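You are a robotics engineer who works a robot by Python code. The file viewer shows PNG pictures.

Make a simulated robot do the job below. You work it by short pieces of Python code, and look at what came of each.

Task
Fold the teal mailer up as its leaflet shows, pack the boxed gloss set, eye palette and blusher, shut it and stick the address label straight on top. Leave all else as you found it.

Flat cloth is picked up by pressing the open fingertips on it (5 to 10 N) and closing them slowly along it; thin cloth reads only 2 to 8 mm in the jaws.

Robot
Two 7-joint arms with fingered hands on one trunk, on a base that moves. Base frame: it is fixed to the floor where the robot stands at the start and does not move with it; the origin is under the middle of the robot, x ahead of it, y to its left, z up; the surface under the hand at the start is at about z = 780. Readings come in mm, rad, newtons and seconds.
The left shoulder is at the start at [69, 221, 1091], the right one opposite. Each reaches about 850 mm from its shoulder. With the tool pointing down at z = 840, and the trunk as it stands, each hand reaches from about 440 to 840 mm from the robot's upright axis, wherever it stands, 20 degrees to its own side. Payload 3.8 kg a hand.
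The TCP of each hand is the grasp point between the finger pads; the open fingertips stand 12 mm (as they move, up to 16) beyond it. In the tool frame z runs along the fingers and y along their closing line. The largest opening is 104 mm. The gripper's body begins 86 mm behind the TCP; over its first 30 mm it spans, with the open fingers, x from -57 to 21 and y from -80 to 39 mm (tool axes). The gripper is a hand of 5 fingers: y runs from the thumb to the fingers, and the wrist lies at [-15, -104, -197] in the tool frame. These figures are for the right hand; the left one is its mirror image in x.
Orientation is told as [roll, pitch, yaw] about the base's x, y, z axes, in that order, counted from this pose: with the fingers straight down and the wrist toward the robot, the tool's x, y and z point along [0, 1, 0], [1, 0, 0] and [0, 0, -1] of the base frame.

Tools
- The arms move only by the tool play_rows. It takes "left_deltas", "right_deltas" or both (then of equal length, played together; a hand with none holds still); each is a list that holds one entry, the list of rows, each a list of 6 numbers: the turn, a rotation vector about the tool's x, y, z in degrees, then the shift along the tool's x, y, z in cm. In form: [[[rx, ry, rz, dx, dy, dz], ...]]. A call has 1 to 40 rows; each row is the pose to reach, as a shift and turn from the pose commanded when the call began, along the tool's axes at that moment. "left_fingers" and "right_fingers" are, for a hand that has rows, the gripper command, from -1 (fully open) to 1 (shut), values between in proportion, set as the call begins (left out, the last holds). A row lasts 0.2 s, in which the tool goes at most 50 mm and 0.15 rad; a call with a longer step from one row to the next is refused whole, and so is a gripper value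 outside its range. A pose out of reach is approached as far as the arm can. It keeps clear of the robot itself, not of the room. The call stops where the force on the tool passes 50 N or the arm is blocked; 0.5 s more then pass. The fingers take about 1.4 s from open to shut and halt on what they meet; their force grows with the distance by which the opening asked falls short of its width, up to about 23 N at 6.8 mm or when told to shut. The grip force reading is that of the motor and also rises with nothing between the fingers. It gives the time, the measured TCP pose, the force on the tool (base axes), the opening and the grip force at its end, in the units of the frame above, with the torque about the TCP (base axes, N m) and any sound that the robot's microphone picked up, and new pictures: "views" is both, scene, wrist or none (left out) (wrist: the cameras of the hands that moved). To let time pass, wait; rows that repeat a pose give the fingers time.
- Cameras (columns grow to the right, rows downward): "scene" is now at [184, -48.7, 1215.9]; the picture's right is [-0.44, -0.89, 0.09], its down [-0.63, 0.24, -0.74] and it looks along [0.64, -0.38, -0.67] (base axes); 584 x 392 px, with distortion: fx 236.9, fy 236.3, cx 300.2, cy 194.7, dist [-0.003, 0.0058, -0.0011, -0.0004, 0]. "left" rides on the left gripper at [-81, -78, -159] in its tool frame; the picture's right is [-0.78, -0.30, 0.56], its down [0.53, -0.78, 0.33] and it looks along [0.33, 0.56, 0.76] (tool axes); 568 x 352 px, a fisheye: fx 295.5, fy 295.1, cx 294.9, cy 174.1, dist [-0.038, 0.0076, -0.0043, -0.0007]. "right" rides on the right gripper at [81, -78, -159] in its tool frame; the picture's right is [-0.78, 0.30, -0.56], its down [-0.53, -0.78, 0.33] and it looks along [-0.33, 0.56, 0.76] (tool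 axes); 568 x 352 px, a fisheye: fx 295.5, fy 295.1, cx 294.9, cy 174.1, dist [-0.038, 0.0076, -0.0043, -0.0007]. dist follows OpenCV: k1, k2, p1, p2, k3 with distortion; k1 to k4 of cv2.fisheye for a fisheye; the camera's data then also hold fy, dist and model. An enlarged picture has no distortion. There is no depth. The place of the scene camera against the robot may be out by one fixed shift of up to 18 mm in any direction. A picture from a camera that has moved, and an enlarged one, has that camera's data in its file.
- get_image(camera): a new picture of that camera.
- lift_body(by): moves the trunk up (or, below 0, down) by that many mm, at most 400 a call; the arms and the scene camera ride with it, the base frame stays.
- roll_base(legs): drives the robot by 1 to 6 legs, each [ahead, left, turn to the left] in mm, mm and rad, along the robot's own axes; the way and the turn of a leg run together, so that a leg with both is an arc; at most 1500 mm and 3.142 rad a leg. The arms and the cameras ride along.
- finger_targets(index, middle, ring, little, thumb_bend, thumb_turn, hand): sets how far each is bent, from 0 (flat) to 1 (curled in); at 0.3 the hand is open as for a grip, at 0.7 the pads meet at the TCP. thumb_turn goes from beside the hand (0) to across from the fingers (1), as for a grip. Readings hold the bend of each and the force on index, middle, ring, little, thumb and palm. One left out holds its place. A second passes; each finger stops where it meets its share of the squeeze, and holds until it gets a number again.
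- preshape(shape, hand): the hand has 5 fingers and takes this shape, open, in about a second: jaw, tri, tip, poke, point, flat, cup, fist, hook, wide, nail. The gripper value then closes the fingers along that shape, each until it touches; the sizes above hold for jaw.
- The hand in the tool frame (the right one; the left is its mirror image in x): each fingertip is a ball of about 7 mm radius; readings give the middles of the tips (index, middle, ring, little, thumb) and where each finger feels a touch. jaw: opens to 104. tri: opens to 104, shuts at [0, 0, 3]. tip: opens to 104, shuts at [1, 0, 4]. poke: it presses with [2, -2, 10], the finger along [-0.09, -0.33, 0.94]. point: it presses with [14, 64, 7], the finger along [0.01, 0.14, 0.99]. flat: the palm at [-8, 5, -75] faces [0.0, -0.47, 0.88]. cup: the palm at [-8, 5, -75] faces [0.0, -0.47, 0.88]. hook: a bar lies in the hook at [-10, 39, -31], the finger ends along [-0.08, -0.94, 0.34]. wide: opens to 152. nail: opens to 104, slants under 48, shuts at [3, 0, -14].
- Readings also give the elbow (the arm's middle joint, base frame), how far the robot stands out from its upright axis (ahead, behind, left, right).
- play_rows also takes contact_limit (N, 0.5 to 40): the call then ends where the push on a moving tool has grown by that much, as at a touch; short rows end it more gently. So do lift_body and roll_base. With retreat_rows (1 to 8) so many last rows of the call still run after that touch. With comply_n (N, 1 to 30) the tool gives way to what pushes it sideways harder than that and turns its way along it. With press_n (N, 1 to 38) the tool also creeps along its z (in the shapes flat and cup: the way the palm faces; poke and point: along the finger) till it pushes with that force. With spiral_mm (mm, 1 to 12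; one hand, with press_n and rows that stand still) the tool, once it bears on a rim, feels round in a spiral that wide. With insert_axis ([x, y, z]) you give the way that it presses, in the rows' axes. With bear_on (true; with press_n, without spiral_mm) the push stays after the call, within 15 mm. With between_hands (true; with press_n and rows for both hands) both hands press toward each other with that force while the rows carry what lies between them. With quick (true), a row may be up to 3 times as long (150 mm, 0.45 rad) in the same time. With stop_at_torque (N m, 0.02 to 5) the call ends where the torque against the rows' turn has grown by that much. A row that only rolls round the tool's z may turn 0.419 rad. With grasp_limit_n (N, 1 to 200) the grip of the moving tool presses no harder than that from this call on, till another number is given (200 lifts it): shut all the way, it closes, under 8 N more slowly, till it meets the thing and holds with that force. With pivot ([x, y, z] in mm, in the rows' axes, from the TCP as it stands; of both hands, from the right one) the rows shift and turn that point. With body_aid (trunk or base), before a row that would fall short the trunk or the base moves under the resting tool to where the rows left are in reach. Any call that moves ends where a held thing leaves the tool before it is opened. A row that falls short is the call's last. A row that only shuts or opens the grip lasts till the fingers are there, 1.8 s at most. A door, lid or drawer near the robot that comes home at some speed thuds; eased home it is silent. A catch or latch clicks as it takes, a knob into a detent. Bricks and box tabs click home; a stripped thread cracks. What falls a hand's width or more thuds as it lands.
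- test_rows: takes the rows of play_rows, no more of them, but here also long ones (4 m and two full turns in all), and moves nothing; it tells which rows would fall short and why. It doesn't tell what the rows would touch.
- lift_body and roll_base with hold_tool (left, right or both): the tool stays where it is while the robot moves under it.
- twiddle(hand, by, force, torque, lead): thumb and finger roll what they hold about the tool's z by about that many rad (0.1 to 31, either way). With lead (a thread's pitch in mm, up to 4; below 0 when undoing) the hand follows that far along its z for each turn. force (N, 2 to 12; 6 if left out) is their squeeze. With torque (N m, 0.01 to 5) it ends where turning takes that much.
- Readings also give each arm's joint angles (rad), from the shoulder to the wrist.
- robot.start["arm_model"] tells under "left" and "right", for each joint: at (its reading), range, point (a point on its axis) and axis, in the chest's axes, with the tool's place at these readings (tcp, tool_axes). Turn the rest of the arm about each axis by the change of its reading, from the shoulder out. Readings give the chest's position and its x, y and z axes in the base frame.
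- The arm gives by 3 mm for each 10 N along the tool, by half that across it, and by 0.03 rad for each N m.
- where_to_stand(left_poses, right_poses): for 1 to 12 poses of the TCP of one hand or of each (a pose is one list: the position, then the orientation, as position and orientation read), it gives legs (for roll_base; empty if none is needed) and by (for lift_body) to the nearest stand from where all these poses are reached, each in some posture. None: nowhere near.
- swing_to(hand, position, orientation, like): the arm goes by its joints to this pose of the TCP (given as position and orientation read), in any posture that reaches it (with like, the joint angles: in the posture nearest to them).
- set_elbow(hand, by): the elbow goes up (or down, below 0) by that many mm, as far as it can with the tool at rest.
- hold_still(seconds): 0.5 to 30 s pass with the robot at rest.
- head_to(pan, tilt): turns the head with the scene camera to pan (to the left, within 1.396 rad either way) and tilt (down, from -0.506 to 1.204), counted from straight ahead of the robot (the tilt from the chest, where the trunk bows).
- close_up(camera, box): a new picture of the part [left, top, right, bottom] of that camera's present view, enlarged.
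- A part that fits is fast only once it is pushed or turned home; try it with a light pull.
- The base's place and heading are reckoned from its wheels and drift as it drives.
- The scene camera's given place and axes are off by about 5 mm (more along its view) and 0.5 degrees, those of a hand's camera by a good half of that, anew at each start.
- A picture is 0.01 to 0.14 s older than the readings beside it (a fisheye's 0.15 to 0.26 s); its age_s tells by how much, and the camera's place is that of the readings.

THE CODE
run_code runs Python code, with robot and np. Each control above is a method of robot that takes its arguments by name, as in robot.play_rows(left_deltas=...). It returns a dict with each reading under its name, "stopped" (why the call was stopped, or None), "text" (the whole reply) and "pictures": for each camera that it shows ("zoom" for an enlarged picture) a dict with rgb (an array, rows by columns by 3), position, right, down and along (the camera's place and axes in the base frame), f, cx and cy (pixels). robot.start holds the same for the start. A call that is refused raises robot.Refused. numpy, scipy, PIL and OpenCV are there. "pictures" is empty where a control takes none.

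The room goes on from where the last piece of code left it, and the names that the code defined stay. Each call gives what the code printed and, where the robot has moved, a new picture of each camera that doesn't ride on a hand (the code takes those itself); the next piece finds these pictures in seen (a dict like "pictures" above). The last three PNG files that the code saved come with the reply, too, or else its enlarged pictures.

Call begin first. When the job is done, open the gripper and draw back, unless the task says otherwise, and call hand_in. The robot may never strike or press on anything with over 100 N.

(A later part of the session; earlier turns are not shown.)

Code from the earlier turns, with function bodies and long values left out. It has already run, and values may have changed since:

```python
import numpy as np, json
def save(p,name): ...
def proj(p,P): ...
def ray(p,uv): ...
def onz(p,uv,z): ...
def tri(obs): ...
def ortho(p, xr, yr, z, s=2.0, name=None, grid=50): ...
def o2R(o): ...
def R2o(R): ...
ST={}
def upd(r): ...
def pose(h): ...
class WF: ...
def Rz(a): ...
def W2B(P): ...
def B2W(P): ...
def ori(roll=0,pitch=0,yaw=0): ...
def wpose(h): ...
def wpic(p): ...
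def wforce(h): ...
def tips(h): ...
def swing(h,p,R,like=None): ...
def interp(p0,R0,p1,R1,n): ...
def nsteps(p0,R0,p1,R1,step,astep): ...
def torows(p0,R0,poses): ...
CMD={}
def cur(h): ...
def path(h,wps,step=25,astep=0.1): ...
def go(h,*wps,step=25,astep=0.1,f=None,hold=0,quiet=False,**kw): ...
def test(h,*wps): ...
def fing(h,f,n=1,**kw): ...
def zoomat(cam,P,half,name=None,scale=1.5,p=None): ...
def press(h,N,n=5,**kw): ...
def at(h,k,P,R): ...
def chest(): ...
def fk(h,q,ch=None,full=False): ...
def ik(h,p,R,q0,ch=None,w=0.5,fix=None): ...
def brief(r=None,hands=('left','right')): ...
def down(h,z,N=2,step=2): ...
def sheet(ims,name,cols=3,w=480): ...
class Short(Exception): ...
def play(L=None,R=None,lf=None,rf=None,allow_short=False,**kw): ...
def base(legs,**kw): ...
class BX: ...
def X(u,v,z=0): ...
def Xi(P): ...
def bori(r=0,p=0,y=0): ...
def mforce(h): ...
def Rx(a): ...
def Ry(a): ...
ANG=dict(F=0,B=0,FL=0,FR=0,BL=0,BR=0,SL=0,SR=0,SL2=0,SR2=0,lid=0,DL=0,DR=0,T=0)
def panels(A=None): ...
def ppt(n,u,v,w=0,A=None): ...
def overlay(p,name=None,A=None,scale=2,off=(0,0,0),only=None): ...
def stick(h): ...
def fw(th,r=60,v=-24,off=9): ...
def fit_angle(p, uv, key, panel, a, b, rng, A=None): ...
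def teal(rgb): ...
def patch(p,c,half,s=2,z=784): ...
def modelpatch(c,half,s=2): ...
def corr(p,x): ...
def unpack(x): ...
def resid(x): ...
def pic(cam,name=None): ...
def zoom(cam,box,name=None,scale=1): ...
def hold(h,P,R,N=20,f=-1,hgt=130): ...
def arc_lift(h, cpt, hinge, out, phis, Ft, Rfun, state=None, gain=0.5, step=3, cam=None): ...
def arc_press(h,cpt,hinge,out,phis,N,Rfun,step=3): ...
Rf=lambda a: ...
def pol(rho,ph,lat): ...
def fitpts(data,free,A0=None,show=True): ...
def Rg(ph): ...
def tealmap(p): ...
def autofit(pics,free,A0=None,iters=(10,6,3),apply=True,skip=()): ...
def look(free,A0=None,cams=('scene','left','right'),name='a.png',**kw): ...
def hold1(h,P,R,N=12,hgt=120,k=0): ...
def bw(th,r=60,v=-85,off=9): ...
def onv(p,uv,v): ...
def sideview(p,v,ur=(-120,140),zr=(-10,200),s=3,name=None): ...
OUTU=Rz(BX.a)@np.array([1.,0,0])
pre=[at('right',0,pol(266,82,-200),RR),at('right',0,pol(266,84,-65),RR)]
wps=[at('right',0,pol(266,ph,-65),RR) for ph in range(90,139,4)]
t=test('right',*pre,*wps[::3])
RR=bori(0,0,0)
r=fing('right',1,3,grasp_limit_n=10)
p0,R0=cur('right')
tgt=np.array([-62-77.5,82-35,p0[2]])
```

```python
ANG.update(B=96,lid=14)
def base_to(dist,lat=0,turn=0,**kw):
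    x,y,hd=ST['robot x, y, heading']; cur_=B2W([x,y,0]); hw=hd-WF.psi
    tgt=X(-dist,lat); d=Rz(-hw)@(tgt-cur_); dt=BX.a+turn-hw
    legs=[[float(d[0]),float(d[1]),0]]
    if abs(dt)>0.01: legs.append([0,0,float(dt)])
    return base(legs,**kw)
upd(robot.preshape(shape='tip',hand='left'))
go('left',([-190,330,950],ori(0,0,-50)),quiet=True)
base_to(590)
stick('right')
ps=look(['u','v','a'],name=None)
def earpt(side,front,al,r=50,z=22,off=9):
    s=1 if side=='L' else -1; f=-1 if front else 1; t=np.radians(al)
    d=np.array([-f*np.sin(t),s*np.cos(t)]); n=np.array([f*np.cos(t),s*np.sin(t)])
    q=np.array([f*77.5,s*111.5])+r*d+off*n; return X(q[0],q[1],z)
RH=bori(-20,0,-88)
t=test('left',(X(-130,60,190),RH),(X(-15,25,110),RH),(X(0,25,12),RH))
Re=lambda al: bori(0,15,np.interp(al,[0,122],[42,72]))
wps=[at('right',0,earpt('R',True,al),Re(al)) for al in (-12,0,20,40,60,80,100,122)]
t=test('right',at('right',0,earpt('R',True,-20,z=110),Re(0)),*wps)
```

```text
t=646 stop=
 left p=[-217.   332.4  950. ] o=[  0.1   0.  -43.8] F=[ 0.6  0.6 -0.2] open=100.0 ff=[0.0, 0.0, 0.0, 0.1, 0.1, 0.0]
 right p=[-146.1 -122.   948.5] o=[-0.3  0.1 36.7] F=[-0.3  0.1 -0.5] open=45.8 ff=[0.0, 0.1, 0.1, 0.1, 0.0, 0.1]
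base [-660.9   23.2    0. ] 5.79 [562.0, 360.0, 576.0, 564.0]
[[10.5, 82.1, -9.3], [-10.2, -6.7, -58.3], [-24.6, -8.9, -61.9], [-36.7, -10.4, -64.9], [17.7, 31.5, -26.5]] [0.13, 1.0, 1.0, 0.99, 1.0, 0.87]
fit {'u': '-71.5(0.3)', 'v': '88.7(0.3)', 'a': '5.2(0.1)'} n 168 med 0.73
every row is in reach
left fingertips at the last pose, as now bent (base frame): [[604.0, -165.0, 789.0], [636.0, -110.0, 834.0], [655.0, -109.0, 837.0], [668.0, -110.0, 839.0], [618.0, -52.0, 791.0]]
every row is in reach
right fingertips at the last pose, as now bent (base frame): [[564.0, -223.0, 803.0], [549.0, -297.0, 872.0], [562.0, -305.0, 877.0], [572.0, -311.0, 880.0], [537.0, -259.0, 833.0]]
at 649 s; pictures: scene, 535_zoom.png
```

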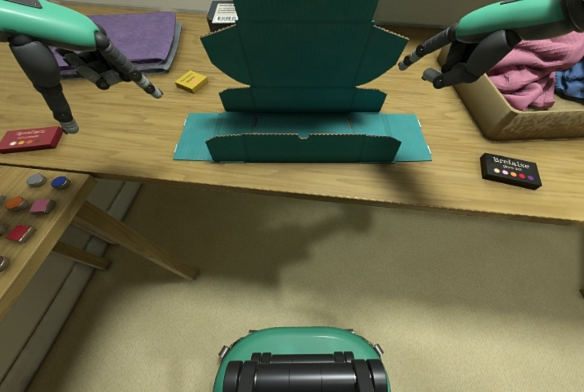

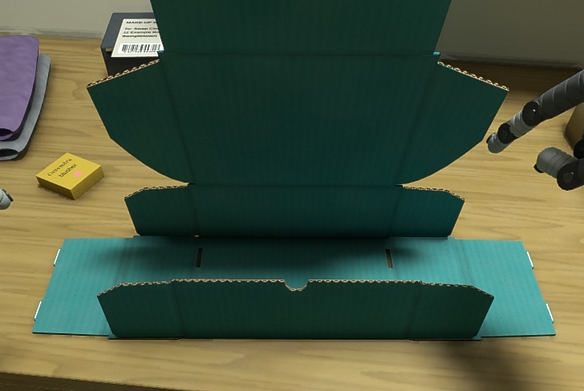

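```python
def settle(h,n=8):
    last=np.array(ST[h+'_fingertips'])
    for i in range(n):
        upd(robot.hold_still(seconds=0.5)); t=np.array(ST[h+'_fingertips'])
        if abs(t-last).max()<0.3: break
        last=t
def stick(h,b=0.03):
    upd(robot.preshape(shape='point',hand=h)); upd(robot.finger_targets(index=b,hand=h)); settle(h); print('stick',ST[h+'_fingertips'][0])
settle('right'); print(ST['right_fingertips'][0])
def holdfloor(h,u,v,R,N=20):
    go(h,(X(-130,v+np.sign(v)*60,190),R),(X(u-15,v,110),R),f=-1,quiet=True)
    go(h,(X(u,v,22),R),step=12,hold=2,quiet=True)
    p=cur(h)[0].copy(); p[2]-=22; go(h,p,step=2,contact_limit=2.5,quiet=True)
    press(h,N,bear_on=True); print(np.round(Xi(tips(h)[[0,4]]),1))
holdfloor('left',0,25,RH)
def sweep(h,side,front,Re,amax,a0=-12,z=22,r=50,wait=1.5):
    al=list(np.arange(a0,amax,10))+[amax]
    wps=[at(h,0,earpt(side,front,a,r,z),Re(a)) for a in al]
    go(h,*wps,step=5,astep=0.05,hold=3,quiet=True)
    print('end',np.round(Xi(tips(h)[0]),1),np.round(Xi(earpt(side,front,amax,r,z)),1),mforce(h),ST[h+'_finger forces'])
    upd(robot.hold_still(seconds=wait))
    back=[at(h,0,earpt(side,front,a,r,z),Re(a)) for a in (amax-15,amax-30,72,62)]
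    go(h,*back,step=6,quiet=True)
go('right',at('right',0,earpt('R',True,-25,z=130),Re(0)),at('right',0,earpt('R',True,-15,z=22),Re(0)),step=20,quiet=True)
sweep('right','R',True,Re,122)
go('right',at('right',0,X(-10,-150,130),bori(0,10,70)),hold=2,quiet=True)
ps=look([],dict(FR=88))
```

```text
[12.8, 98.2, -27.1]
t=661 stop=stopped in row 8 (left hand): the force on the tool changed by as much as was asked; the commanded pose now li
 left p=[-73.7 113.9 791.3] o=[-20.    0.1 -82.7] F=[0.2 0.3 0.5] open=97.2 ff=[0.0, 0.0, 0.0, 0.0, 0.7, 0.0]
t=663 stop=
 left p=[-73.  112.5 790.3] o=[-19.5   0.  -82.7] F=[ 0.7  0.5 20.9] open=91.4 ff=[9.2, 0.0, 0.0, 0.0, 12.3, 0.1]
[[  1.8 -35.1   7.4]
 [ -3.   85.6   8.5]]
end [-31.  -96.   19.2] [-30.3 -92.6  22. ] [ 1.15 -0.84 -0.38] [1.4, 0.1, 0.0, 0.0, 0.0, 0.1]
at 682 s; pictures: scene, a.png
```

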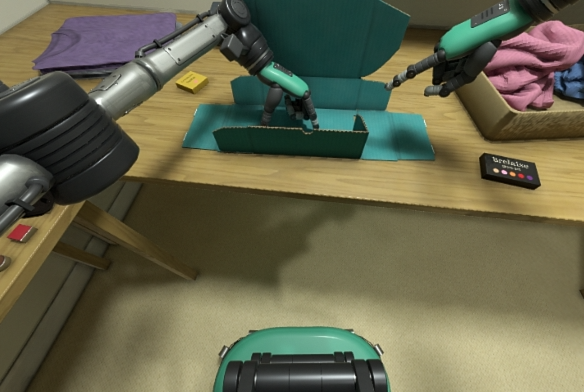

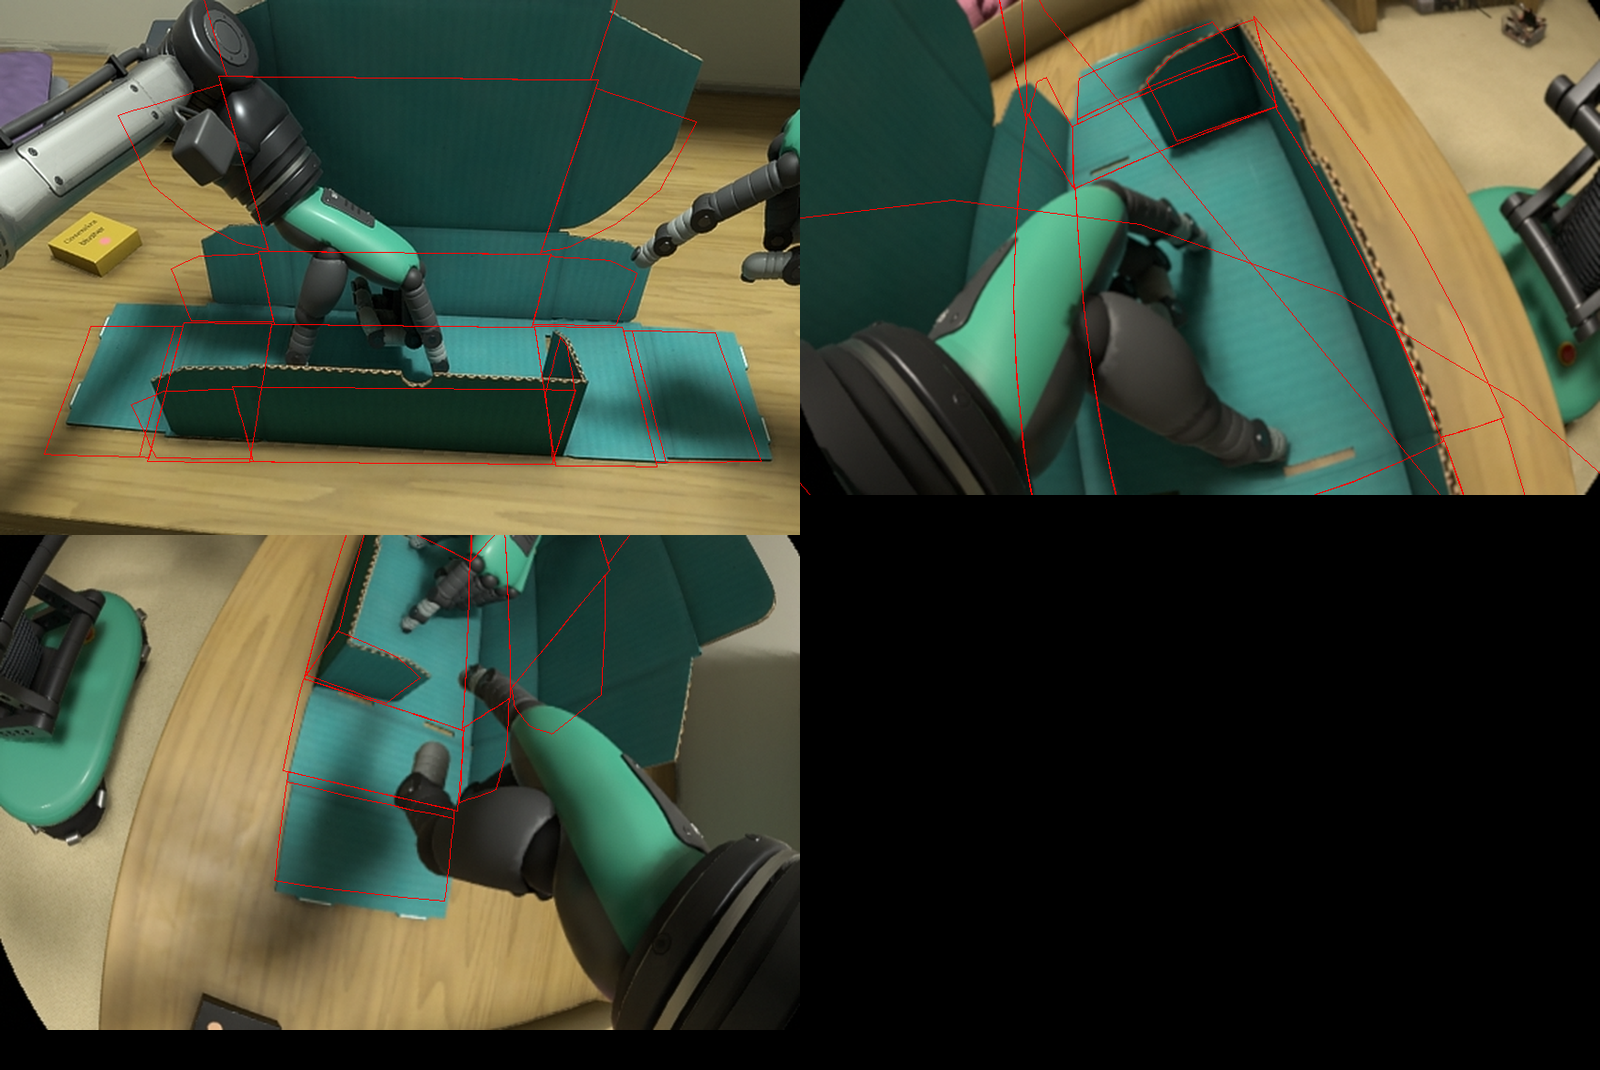

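```python
BX.u+=15; BX.v-=12; BX.a-=np.radians(3)
ps=look(['u','v','a','B','lid','FR'],dict(B=72,lid=6,FR=100),iters=(14,8,5,3))
brief()
```

```text
fit {'u': '-54.9(0.2)', 'v': '78.2(0.4)', 'a': '2.1(0.1)', 'B': '80.9(0.8)', 'lid': '9.2(1.2)', 'FR': '174.0(6.3)'} n 142 med 0.53
t=681 stop=
 left p=[-71.6 112.8 790.7] o=[-19.5  -0.2 -82.4] F=[ 2.1  0.6 21. ] open=89.6 ff=[9.7, 0.0, 0.1, 0.1, 11.0, 0.0]
 right p=[ -81.5 -162.3  901.3] o=[ 0.   9.9 75.2] F=[0.2 1.6 0.2] open=51.0 ff=[0.0, 0.1, 0.1, 0.0, 0.1, 0.0]
at 685 s; pictures: a.png
```

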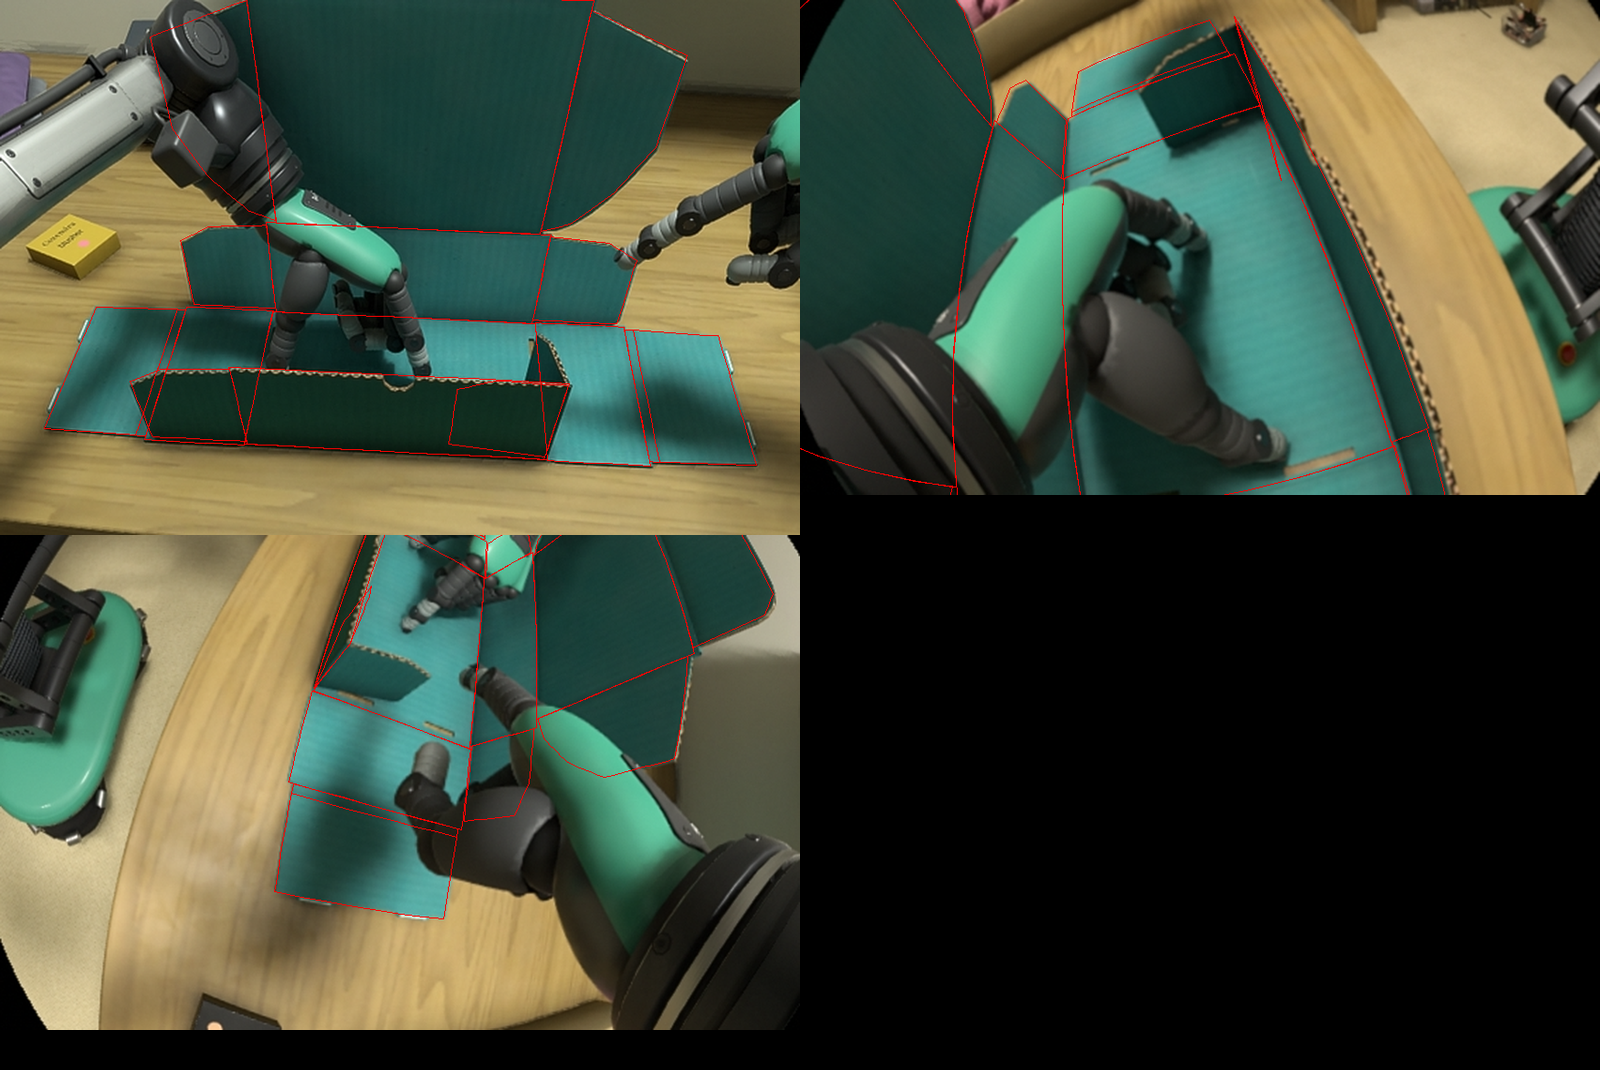

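```python
ANG['FR']=98
go('right',([-130,-220,930],bori(0,10,70)),quiet=True)
CMD.pop('left',None)
p0,R0=wpose('left'); R1=bori(-26,0,-88); p1=X(-42,35,0); p1[2]=p0[2]
seq=interp(p0,R0,p1,R1,12)
r=play(L=seq,press_n=7,insert_axis=list(map(float,R0.T@np.array([0,0,-1.])))); brief(r,('left',))
base_to(478,-15,hold_tool='left')
press('left',24,bear_on=True)
ps=look(['u','v','a','B','lid'],dict(B=78,lid=8),iters=(14,8,5,3)); print(np.round(Xi(tips('left')[[0,4]]),1))
```

```text
t=691 stop=
 left p=[-98.  111.9 793. ] o=[-26.4  -0.6 -85.6] F=[3.1 1.  6.6] open=92.7 ff=[6.4, 0.0, 0.0, 0.1, 0.1, 0.0]
t=695 stop=
 left p=[-97.6 111.4 792.8] o=[-26.3  -1.  -86.2] F=[-0.   0.2  7.9] open=91.2 ff=[7.5, 0.0, 0.0, 0.0, 0.4, 0.1]
 right p=[ -15.4 -231.3  928.4] o=[-0.1  9.8 68.2] F=[ 0.6 -0.6  0.4] open=50.6 ff=[0.1, 0.1, 0.0, 0.1, 0.0, 0.0]
base [-531.5   49.6    0. ] 2.64 [595.0, 358.0, 458.0, 558.0]
t=697 stop=
 left p=[-95.9 109.5 793.4] o=[-26.1  -1.8 -86.3] F=[ 1.1  1.3 25.1] open=90.0 ff=[15.2, 0.0, 0.0, 0.0, 10.3, 0.0]
fit {'u': '-54.0(0.3)', 'v': '78.0(0.3)', 'a': '1.8(0.1)', 'B': '80.1(0.7)', 'lid': '9.4(1.1)'} n 172 med 0.63
[[-42.6 -13.4  10. ]
 [-45.2  93.9   9.9]]
at 698 s; pictures: scene, a.png
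```

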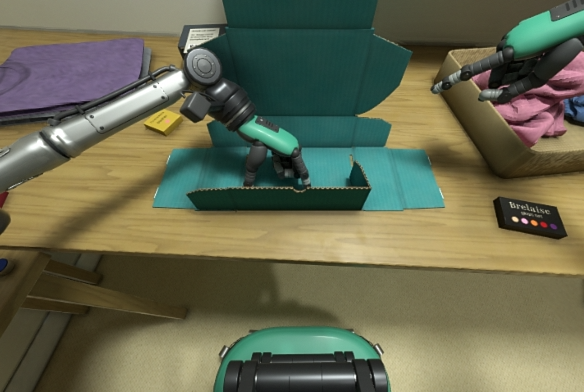

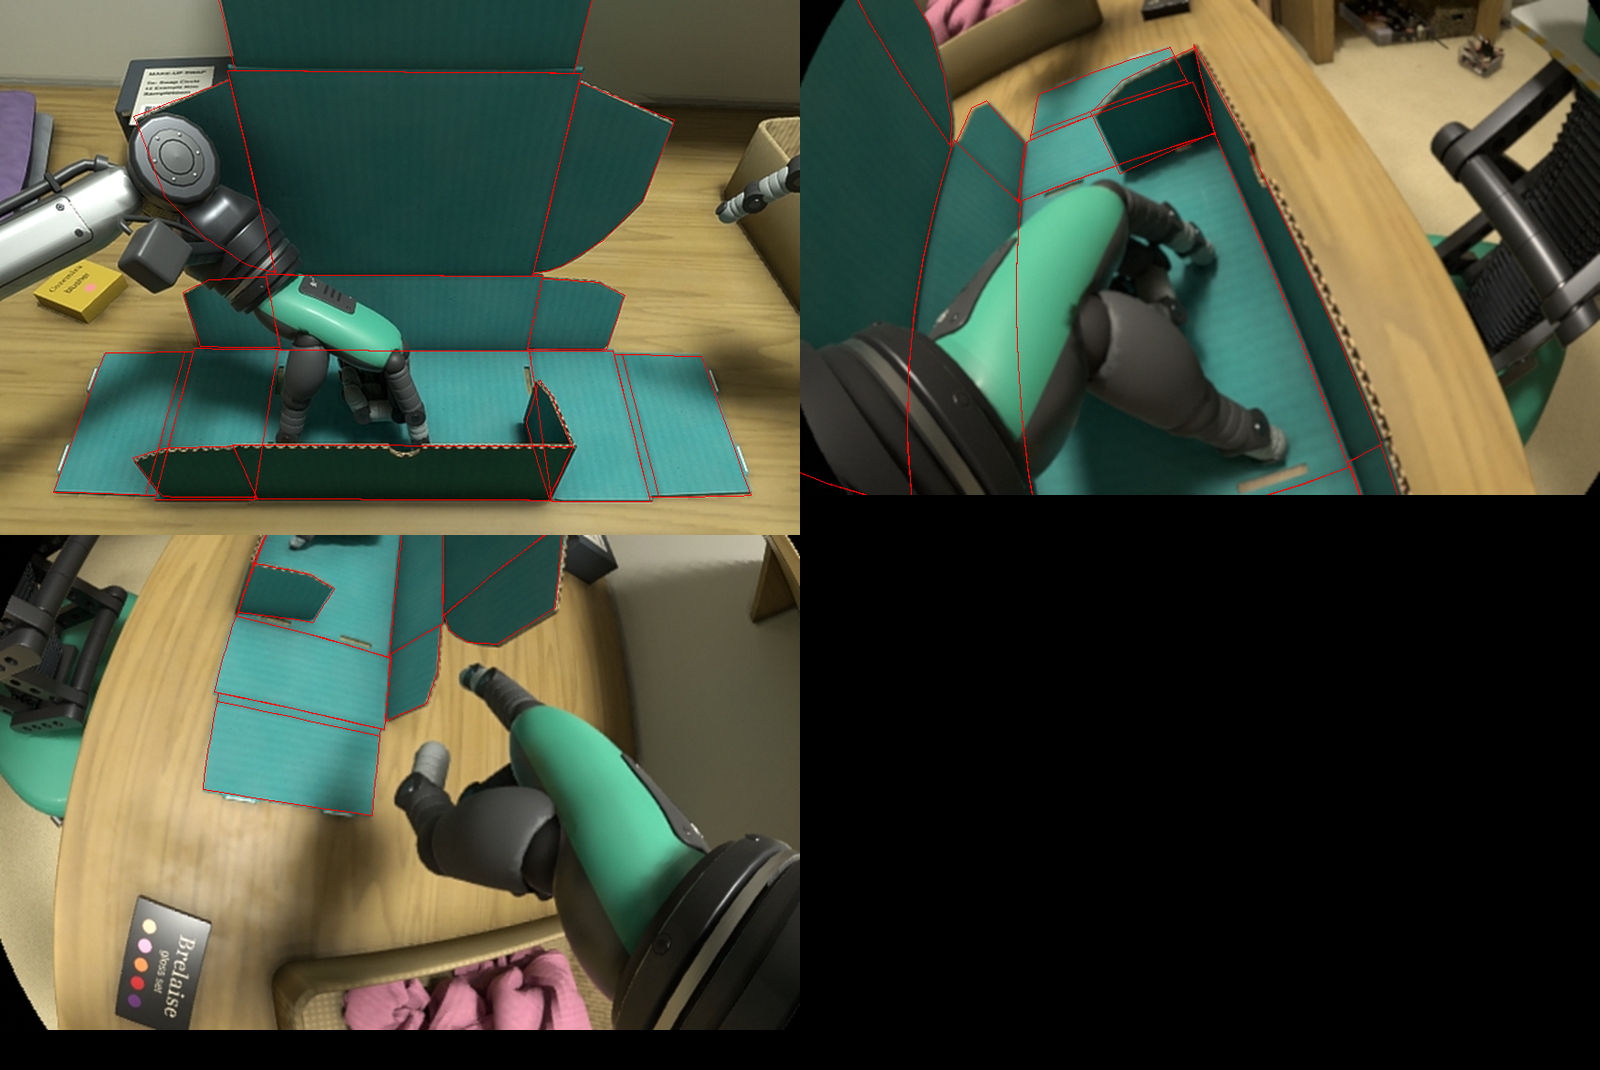

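```python
RR=bori(0,12,118)
pre=[at('right',0,X(125,-215,130),bori(0,12,100)),at('right',0,X(122,-130,75),RR),at('right',0,X(112,-30,66),RR)]
t=test('right',*pre,at('right',0,bw(100,r=63,v=-30),RR))
if 'every row' in t['text']:
    go('right',*pre,step=15,hold=1)
    for th in (80,88,95,102):
        go('right',at('right',0,bw(th,r=63,v=-30),RR),step=3,hold=3,quiet=True)
        print(th,np.round(Xi(tips('right')[0]),1),mforce('right'),ST['right_finger forces'],ST['right_fingertips'][0],np.round(wforce('left'),1))
    ps=look(['u','v','a','B','lid'],dict(B=98,lid=-15),iters=(14,8,5,3),apply=False)
```

```text
every row is in reach
right fingertips at the last pose, as now bent (base frame): [[687.0, -196.0, 846.0], [734.0, -280.0, 900.0], [748.0, -277.0, 904.0], [760.0, -274.0, 907.0], [698.0, -258.0, 862.0]]
t=706 stop=
 right p=[118.2 -26.5 841.4] o=[  0.2  12.3 119.6] F=[-0.3 -0.3 -0.6] open=50.6 ff=[0.0, 0.1, 0.1, 0.1, 0.0, 0.0]
80 [ 95.5 -28.1  62.1] [ 0.4   0.03 -0.71] [1.0, 0.0, 0.0, 0.0, 0.1, 0.0] [12.1, 97.0, -26.2] [ 0.   3.5 23.2]
88 [ 92.3 -31.5  60.8] [ 3.34  0.29 -0.34] [3.2, 0.0, 0.0, 0.1, 0.1, 0.0] [10.9, 94.6, -22.4] [ 0.3  3.4 23. ]
95 [ 85.1 -32.2  59.7] [ 4.33  0.7  -0.86] [4.4, 0.0, 0.1, 0.0, 0.1, 0.0] [10.0, 91.5, -18.1] [-0.8  3.6 23.8]
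102 [ 79.7 -30.9  62.8] [5.7  0.01 1.42] [5.4, 0.0, 0.0, 0.1, 0.1, 0.0] [6.3, 87.5, -14.3] [ 0.5  2.7 23.2]
fit {'u': '-54.2(0.2)', 'v': '76.5(0.2)', 'a': '1.8(0.1)', 'B': '95.1(0.4)', 'lid': '-14.9(0.6)'} n 171 med 0.82
at 715 s; pictures: scene, a.png
```

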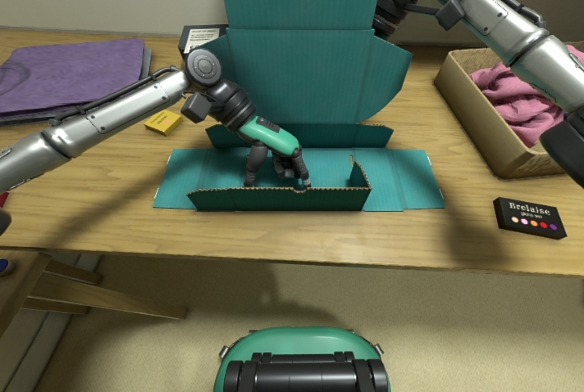

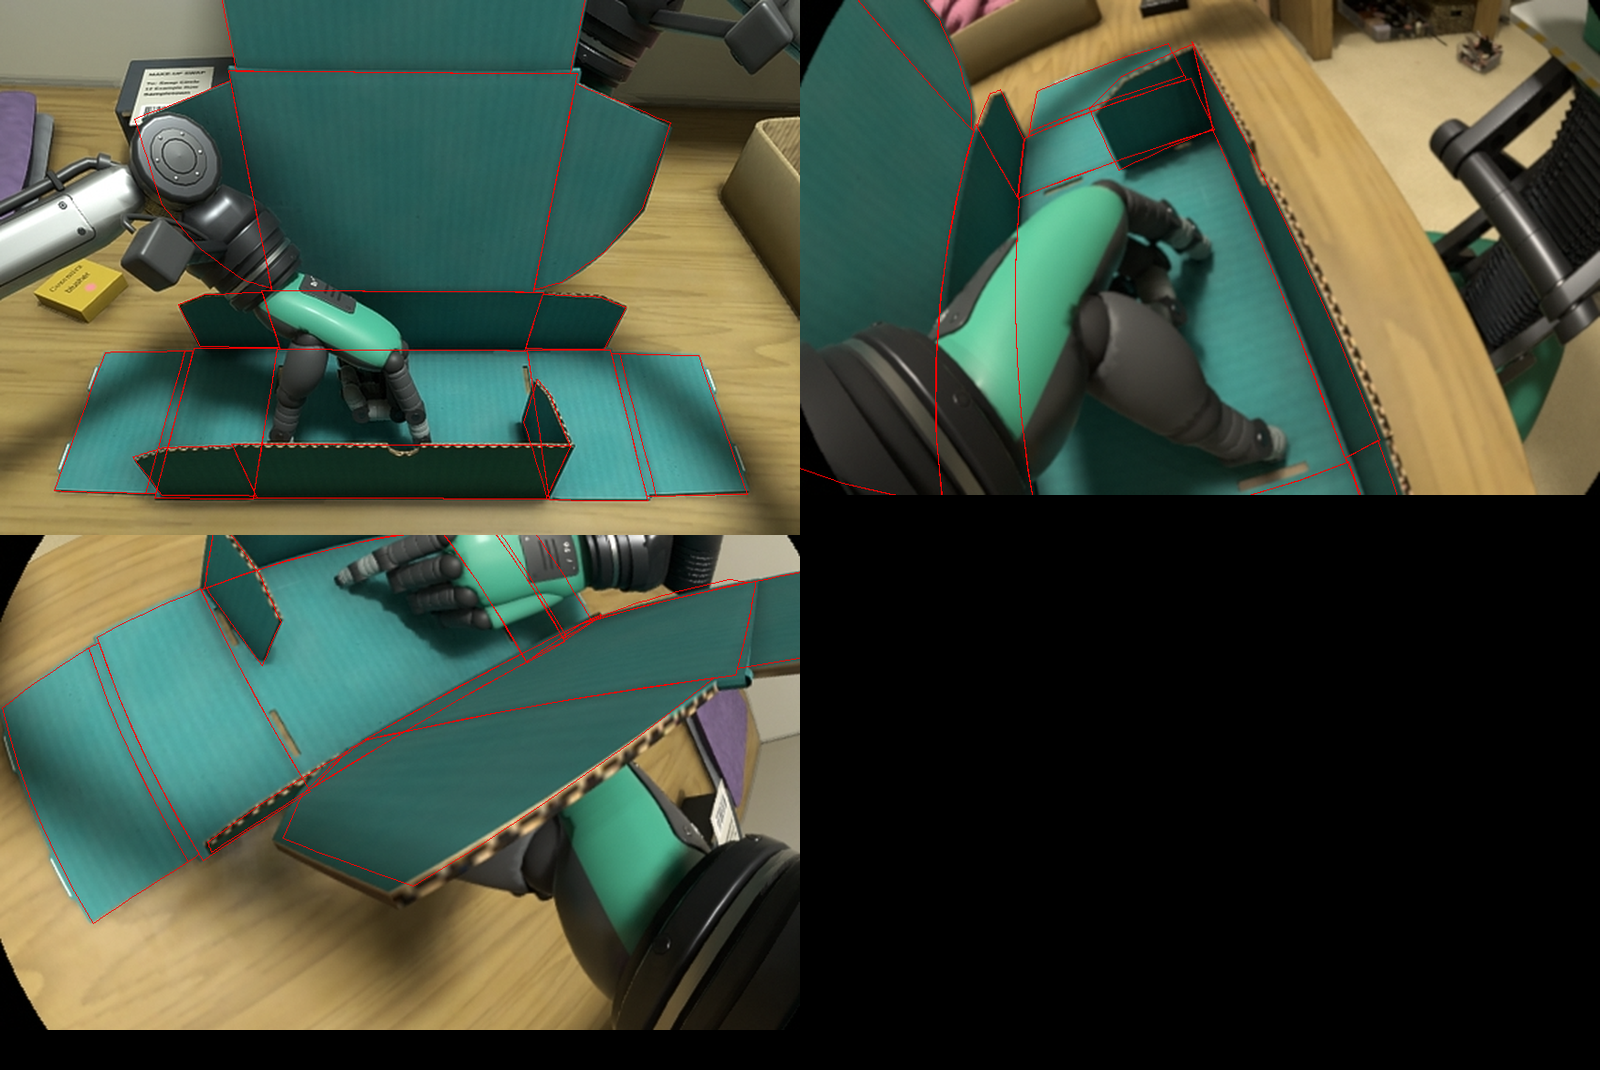

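```python
for th in (106,110):
    go('right',at('right',0,bw(th,r=63,v=-30),RR) if False else (cur('right')[0]+OUTU*0+Rz(BX.a)@np.array([-4.5,0,0]),RR),step=2,hold=3,quiet=True)
    print(th,np.round(Xi(tips('right')[0]),1),mforce('right'),ST['right_finger forces'],ST['right_fingertips'][0],np.round(wforce('left'),1))
ps=look(['u','v','a','B','lid'],dict(B=101,lid=-24),apply=False,name='b.png')
upd(robot.hold_still(seconds=3)); print(mforce('right'))
go('right',cur('right')[0]+Rz(BX.a)@np.array([55,0,0]),step=5,quiet=True)
go('right',at('right',0,X(122,-130,75),RR),at('right',0,X(118,-215,90),bori(0,12,103)),step=15,quiet=True)
ps=look(['u','v','a','B','lid'],dict(B=90,lid=-5))
```

```text
106 [ 77.3 -30.1  62.4] [ 6.34 -0.92 -0.23] [5.6, 0.1, 0.0, 0.0, 0.0, 0.0] [4.4, 87.9, -16.2] [-0.4  3.2 23.2]
110 [ 75.  -30.8  61.4] [ 7.57 -2.36 -0.03] [7.7, 0.0, 0.0, 0.0, 0.0, 0.0] [2.7, 87.9, -15.1] [-0.9  1.3 24.8]
fit {'u': '-55.0(0.2)', 'v': '76.2(0.3)', 'a': '1.1(0.1)', 'B': '98.9(0.4)', 'lid': '-18.5(0.6)'} n 172 med 0.81
[ 6.63 -2.07 -0.26]
fit {'u': '-54.7(0.2)', 'v': '76.4(0.3)', 'a': '1.3(0.1)', 'B': '91.3(0.6)', 'lid': '-9.4(1.4)'} n 159 med 0.75
at 734 s; pictures: scene, b.png, a.png
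```

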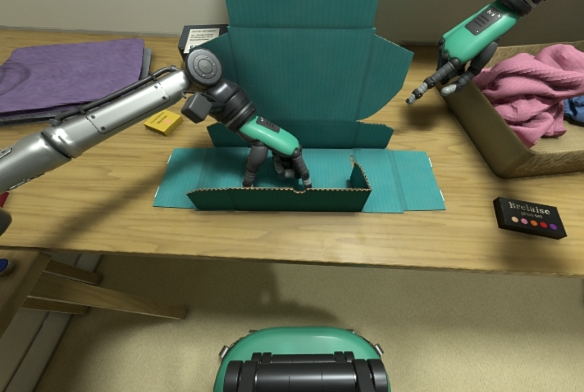

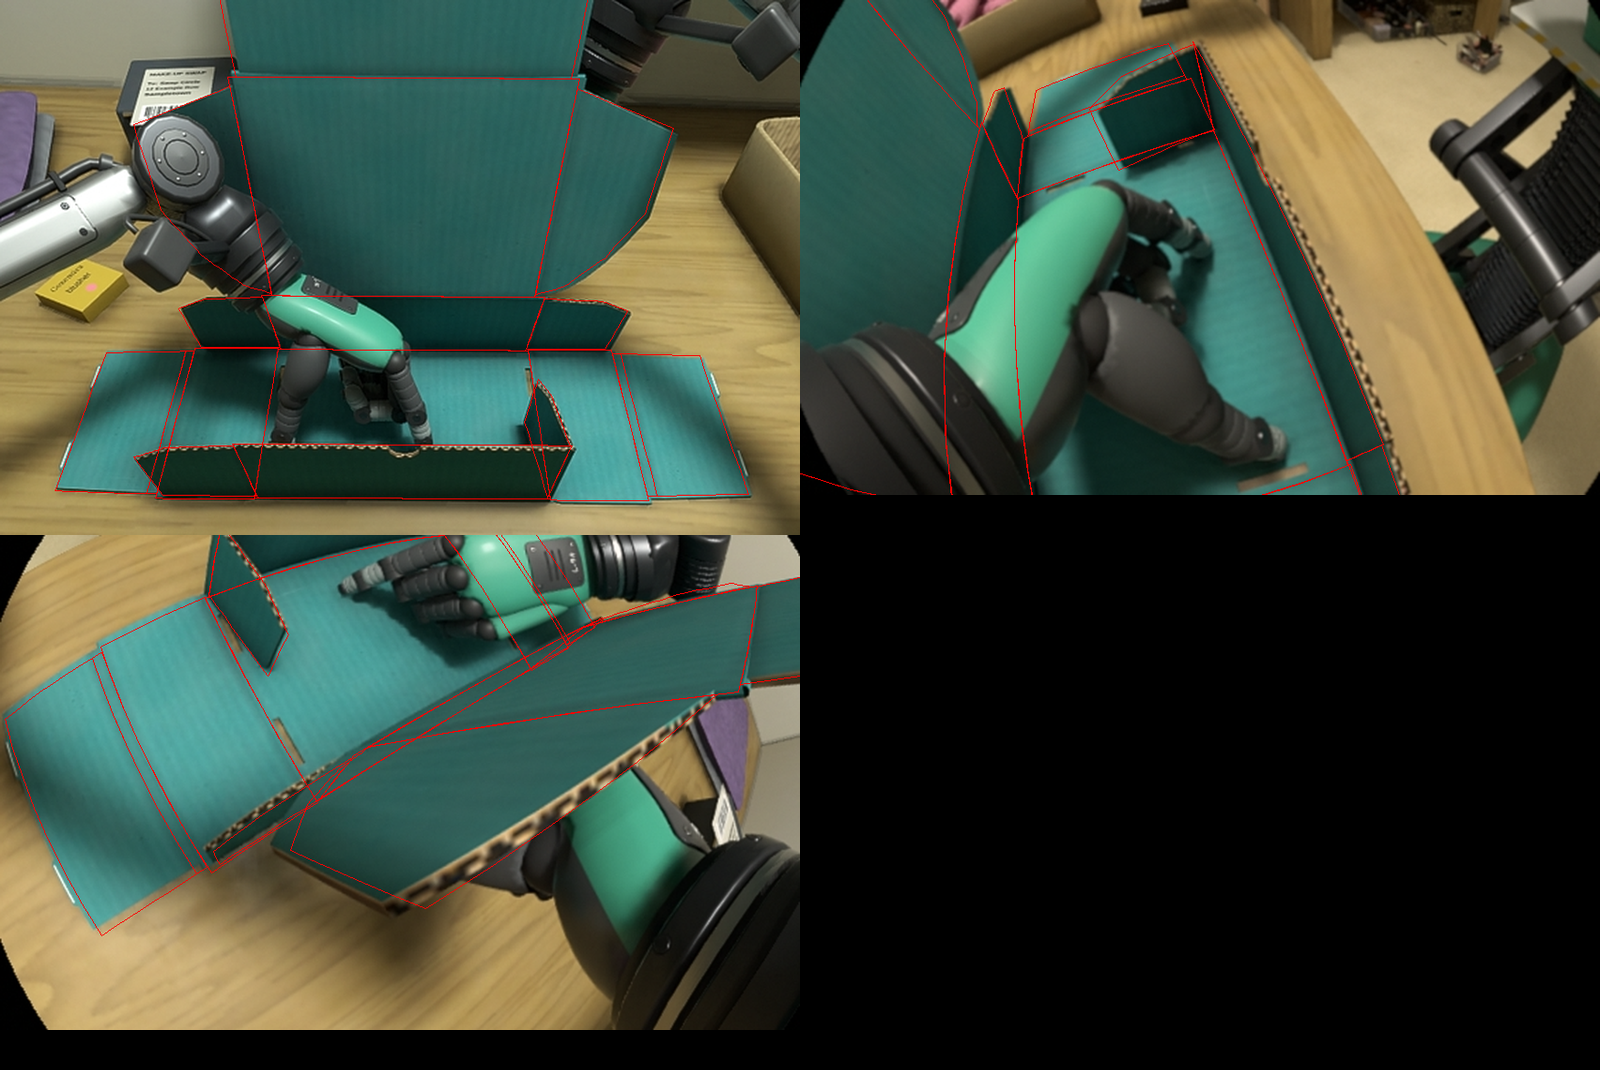

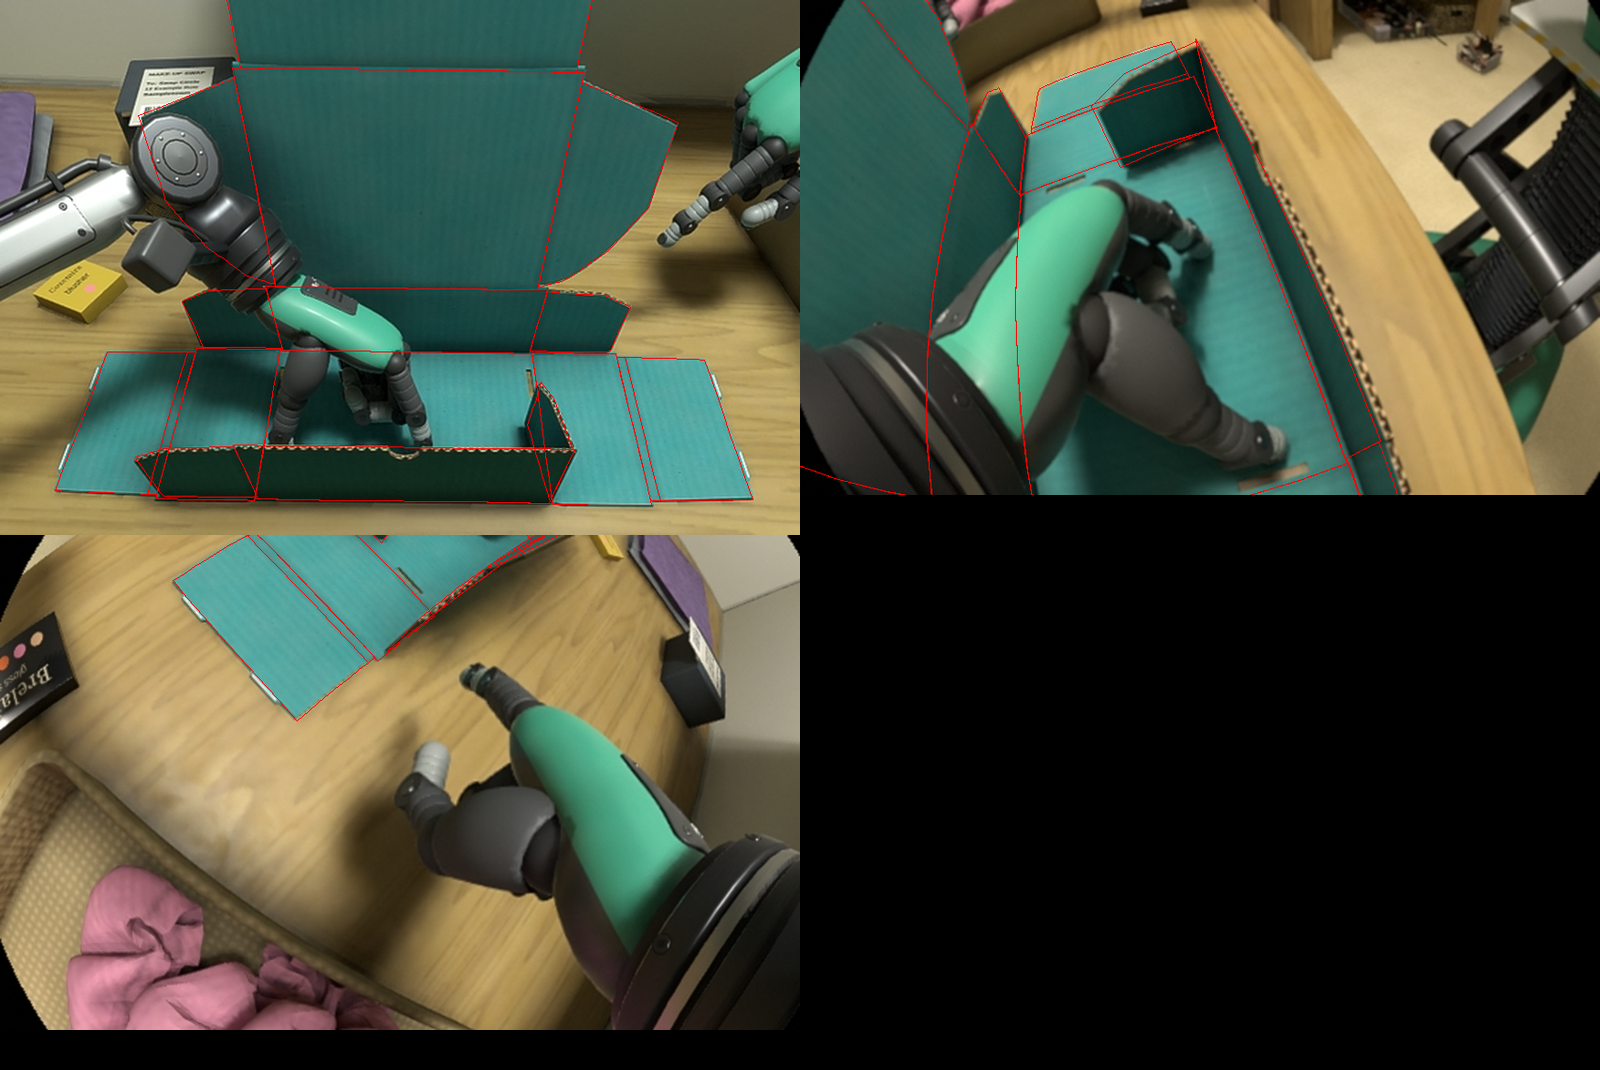

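```python
ANG['FR']=100
Rb=lambda al: bori(0,12,np.interp(al,[0,123],[103,88]))
print(ST['right_fingertips'][0]); upd(robot.finger_targets(index=0.03,hand='right')); settle('right'); print(ST['right_fingertips'][0])
t=test('right',at('right',0,earpt('R',False,-20,z=24),Rb(0)),*[at('right',0,earpt('R',False,a,z=24),Rb(a)) for a in (0,40,80,123)])
if 'every row' in t['text']:
    go('right',at('right',0,earpt('R',False,-22,z=24),Rb(0)),step=15,quiet=True)
    sweep('right','R',False,Rb,123,z=24)
    go('right',at('right',0,X(30,-190,60),Rb(123)),at('right',0,X(40,-130,150),bori(0,5,60)),hold=2,quiet=True)
    ps=look([],dict(BR=88))
    p=pic('right'); print(Xi(p['position'])); z1=zoomat('right',X(0,-111,30),90,'b.png',1.5,p=p); overlay(z1,'b.png',dict(BR=88),only=['FR','BR','floor'])
```

```text
[12.4, 97.0, -24.8]
[11.5, 96.2, -24.3]
every row is in reach
right fingertips at the last pose, as now bent (base frame): [[630.0, -249.0, 804.0], [626.0, -345.0, 859.0], [640.0, -350.0, 863.0], [651.0, -353.0, 866.0], [607.0, -308.0, 820.0]]
end [ 31.4 -95.8  21.2] [ 30.7 -91.8  24. ] [-0.46 -0.42 -0.13] [1.0, 0.0, 0.0, 0.0, 0.0, 0.0]
[-102.12723832 -232.65634487  303.26895241]
at 761 s; pictures: scene, a.png, b.png
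```

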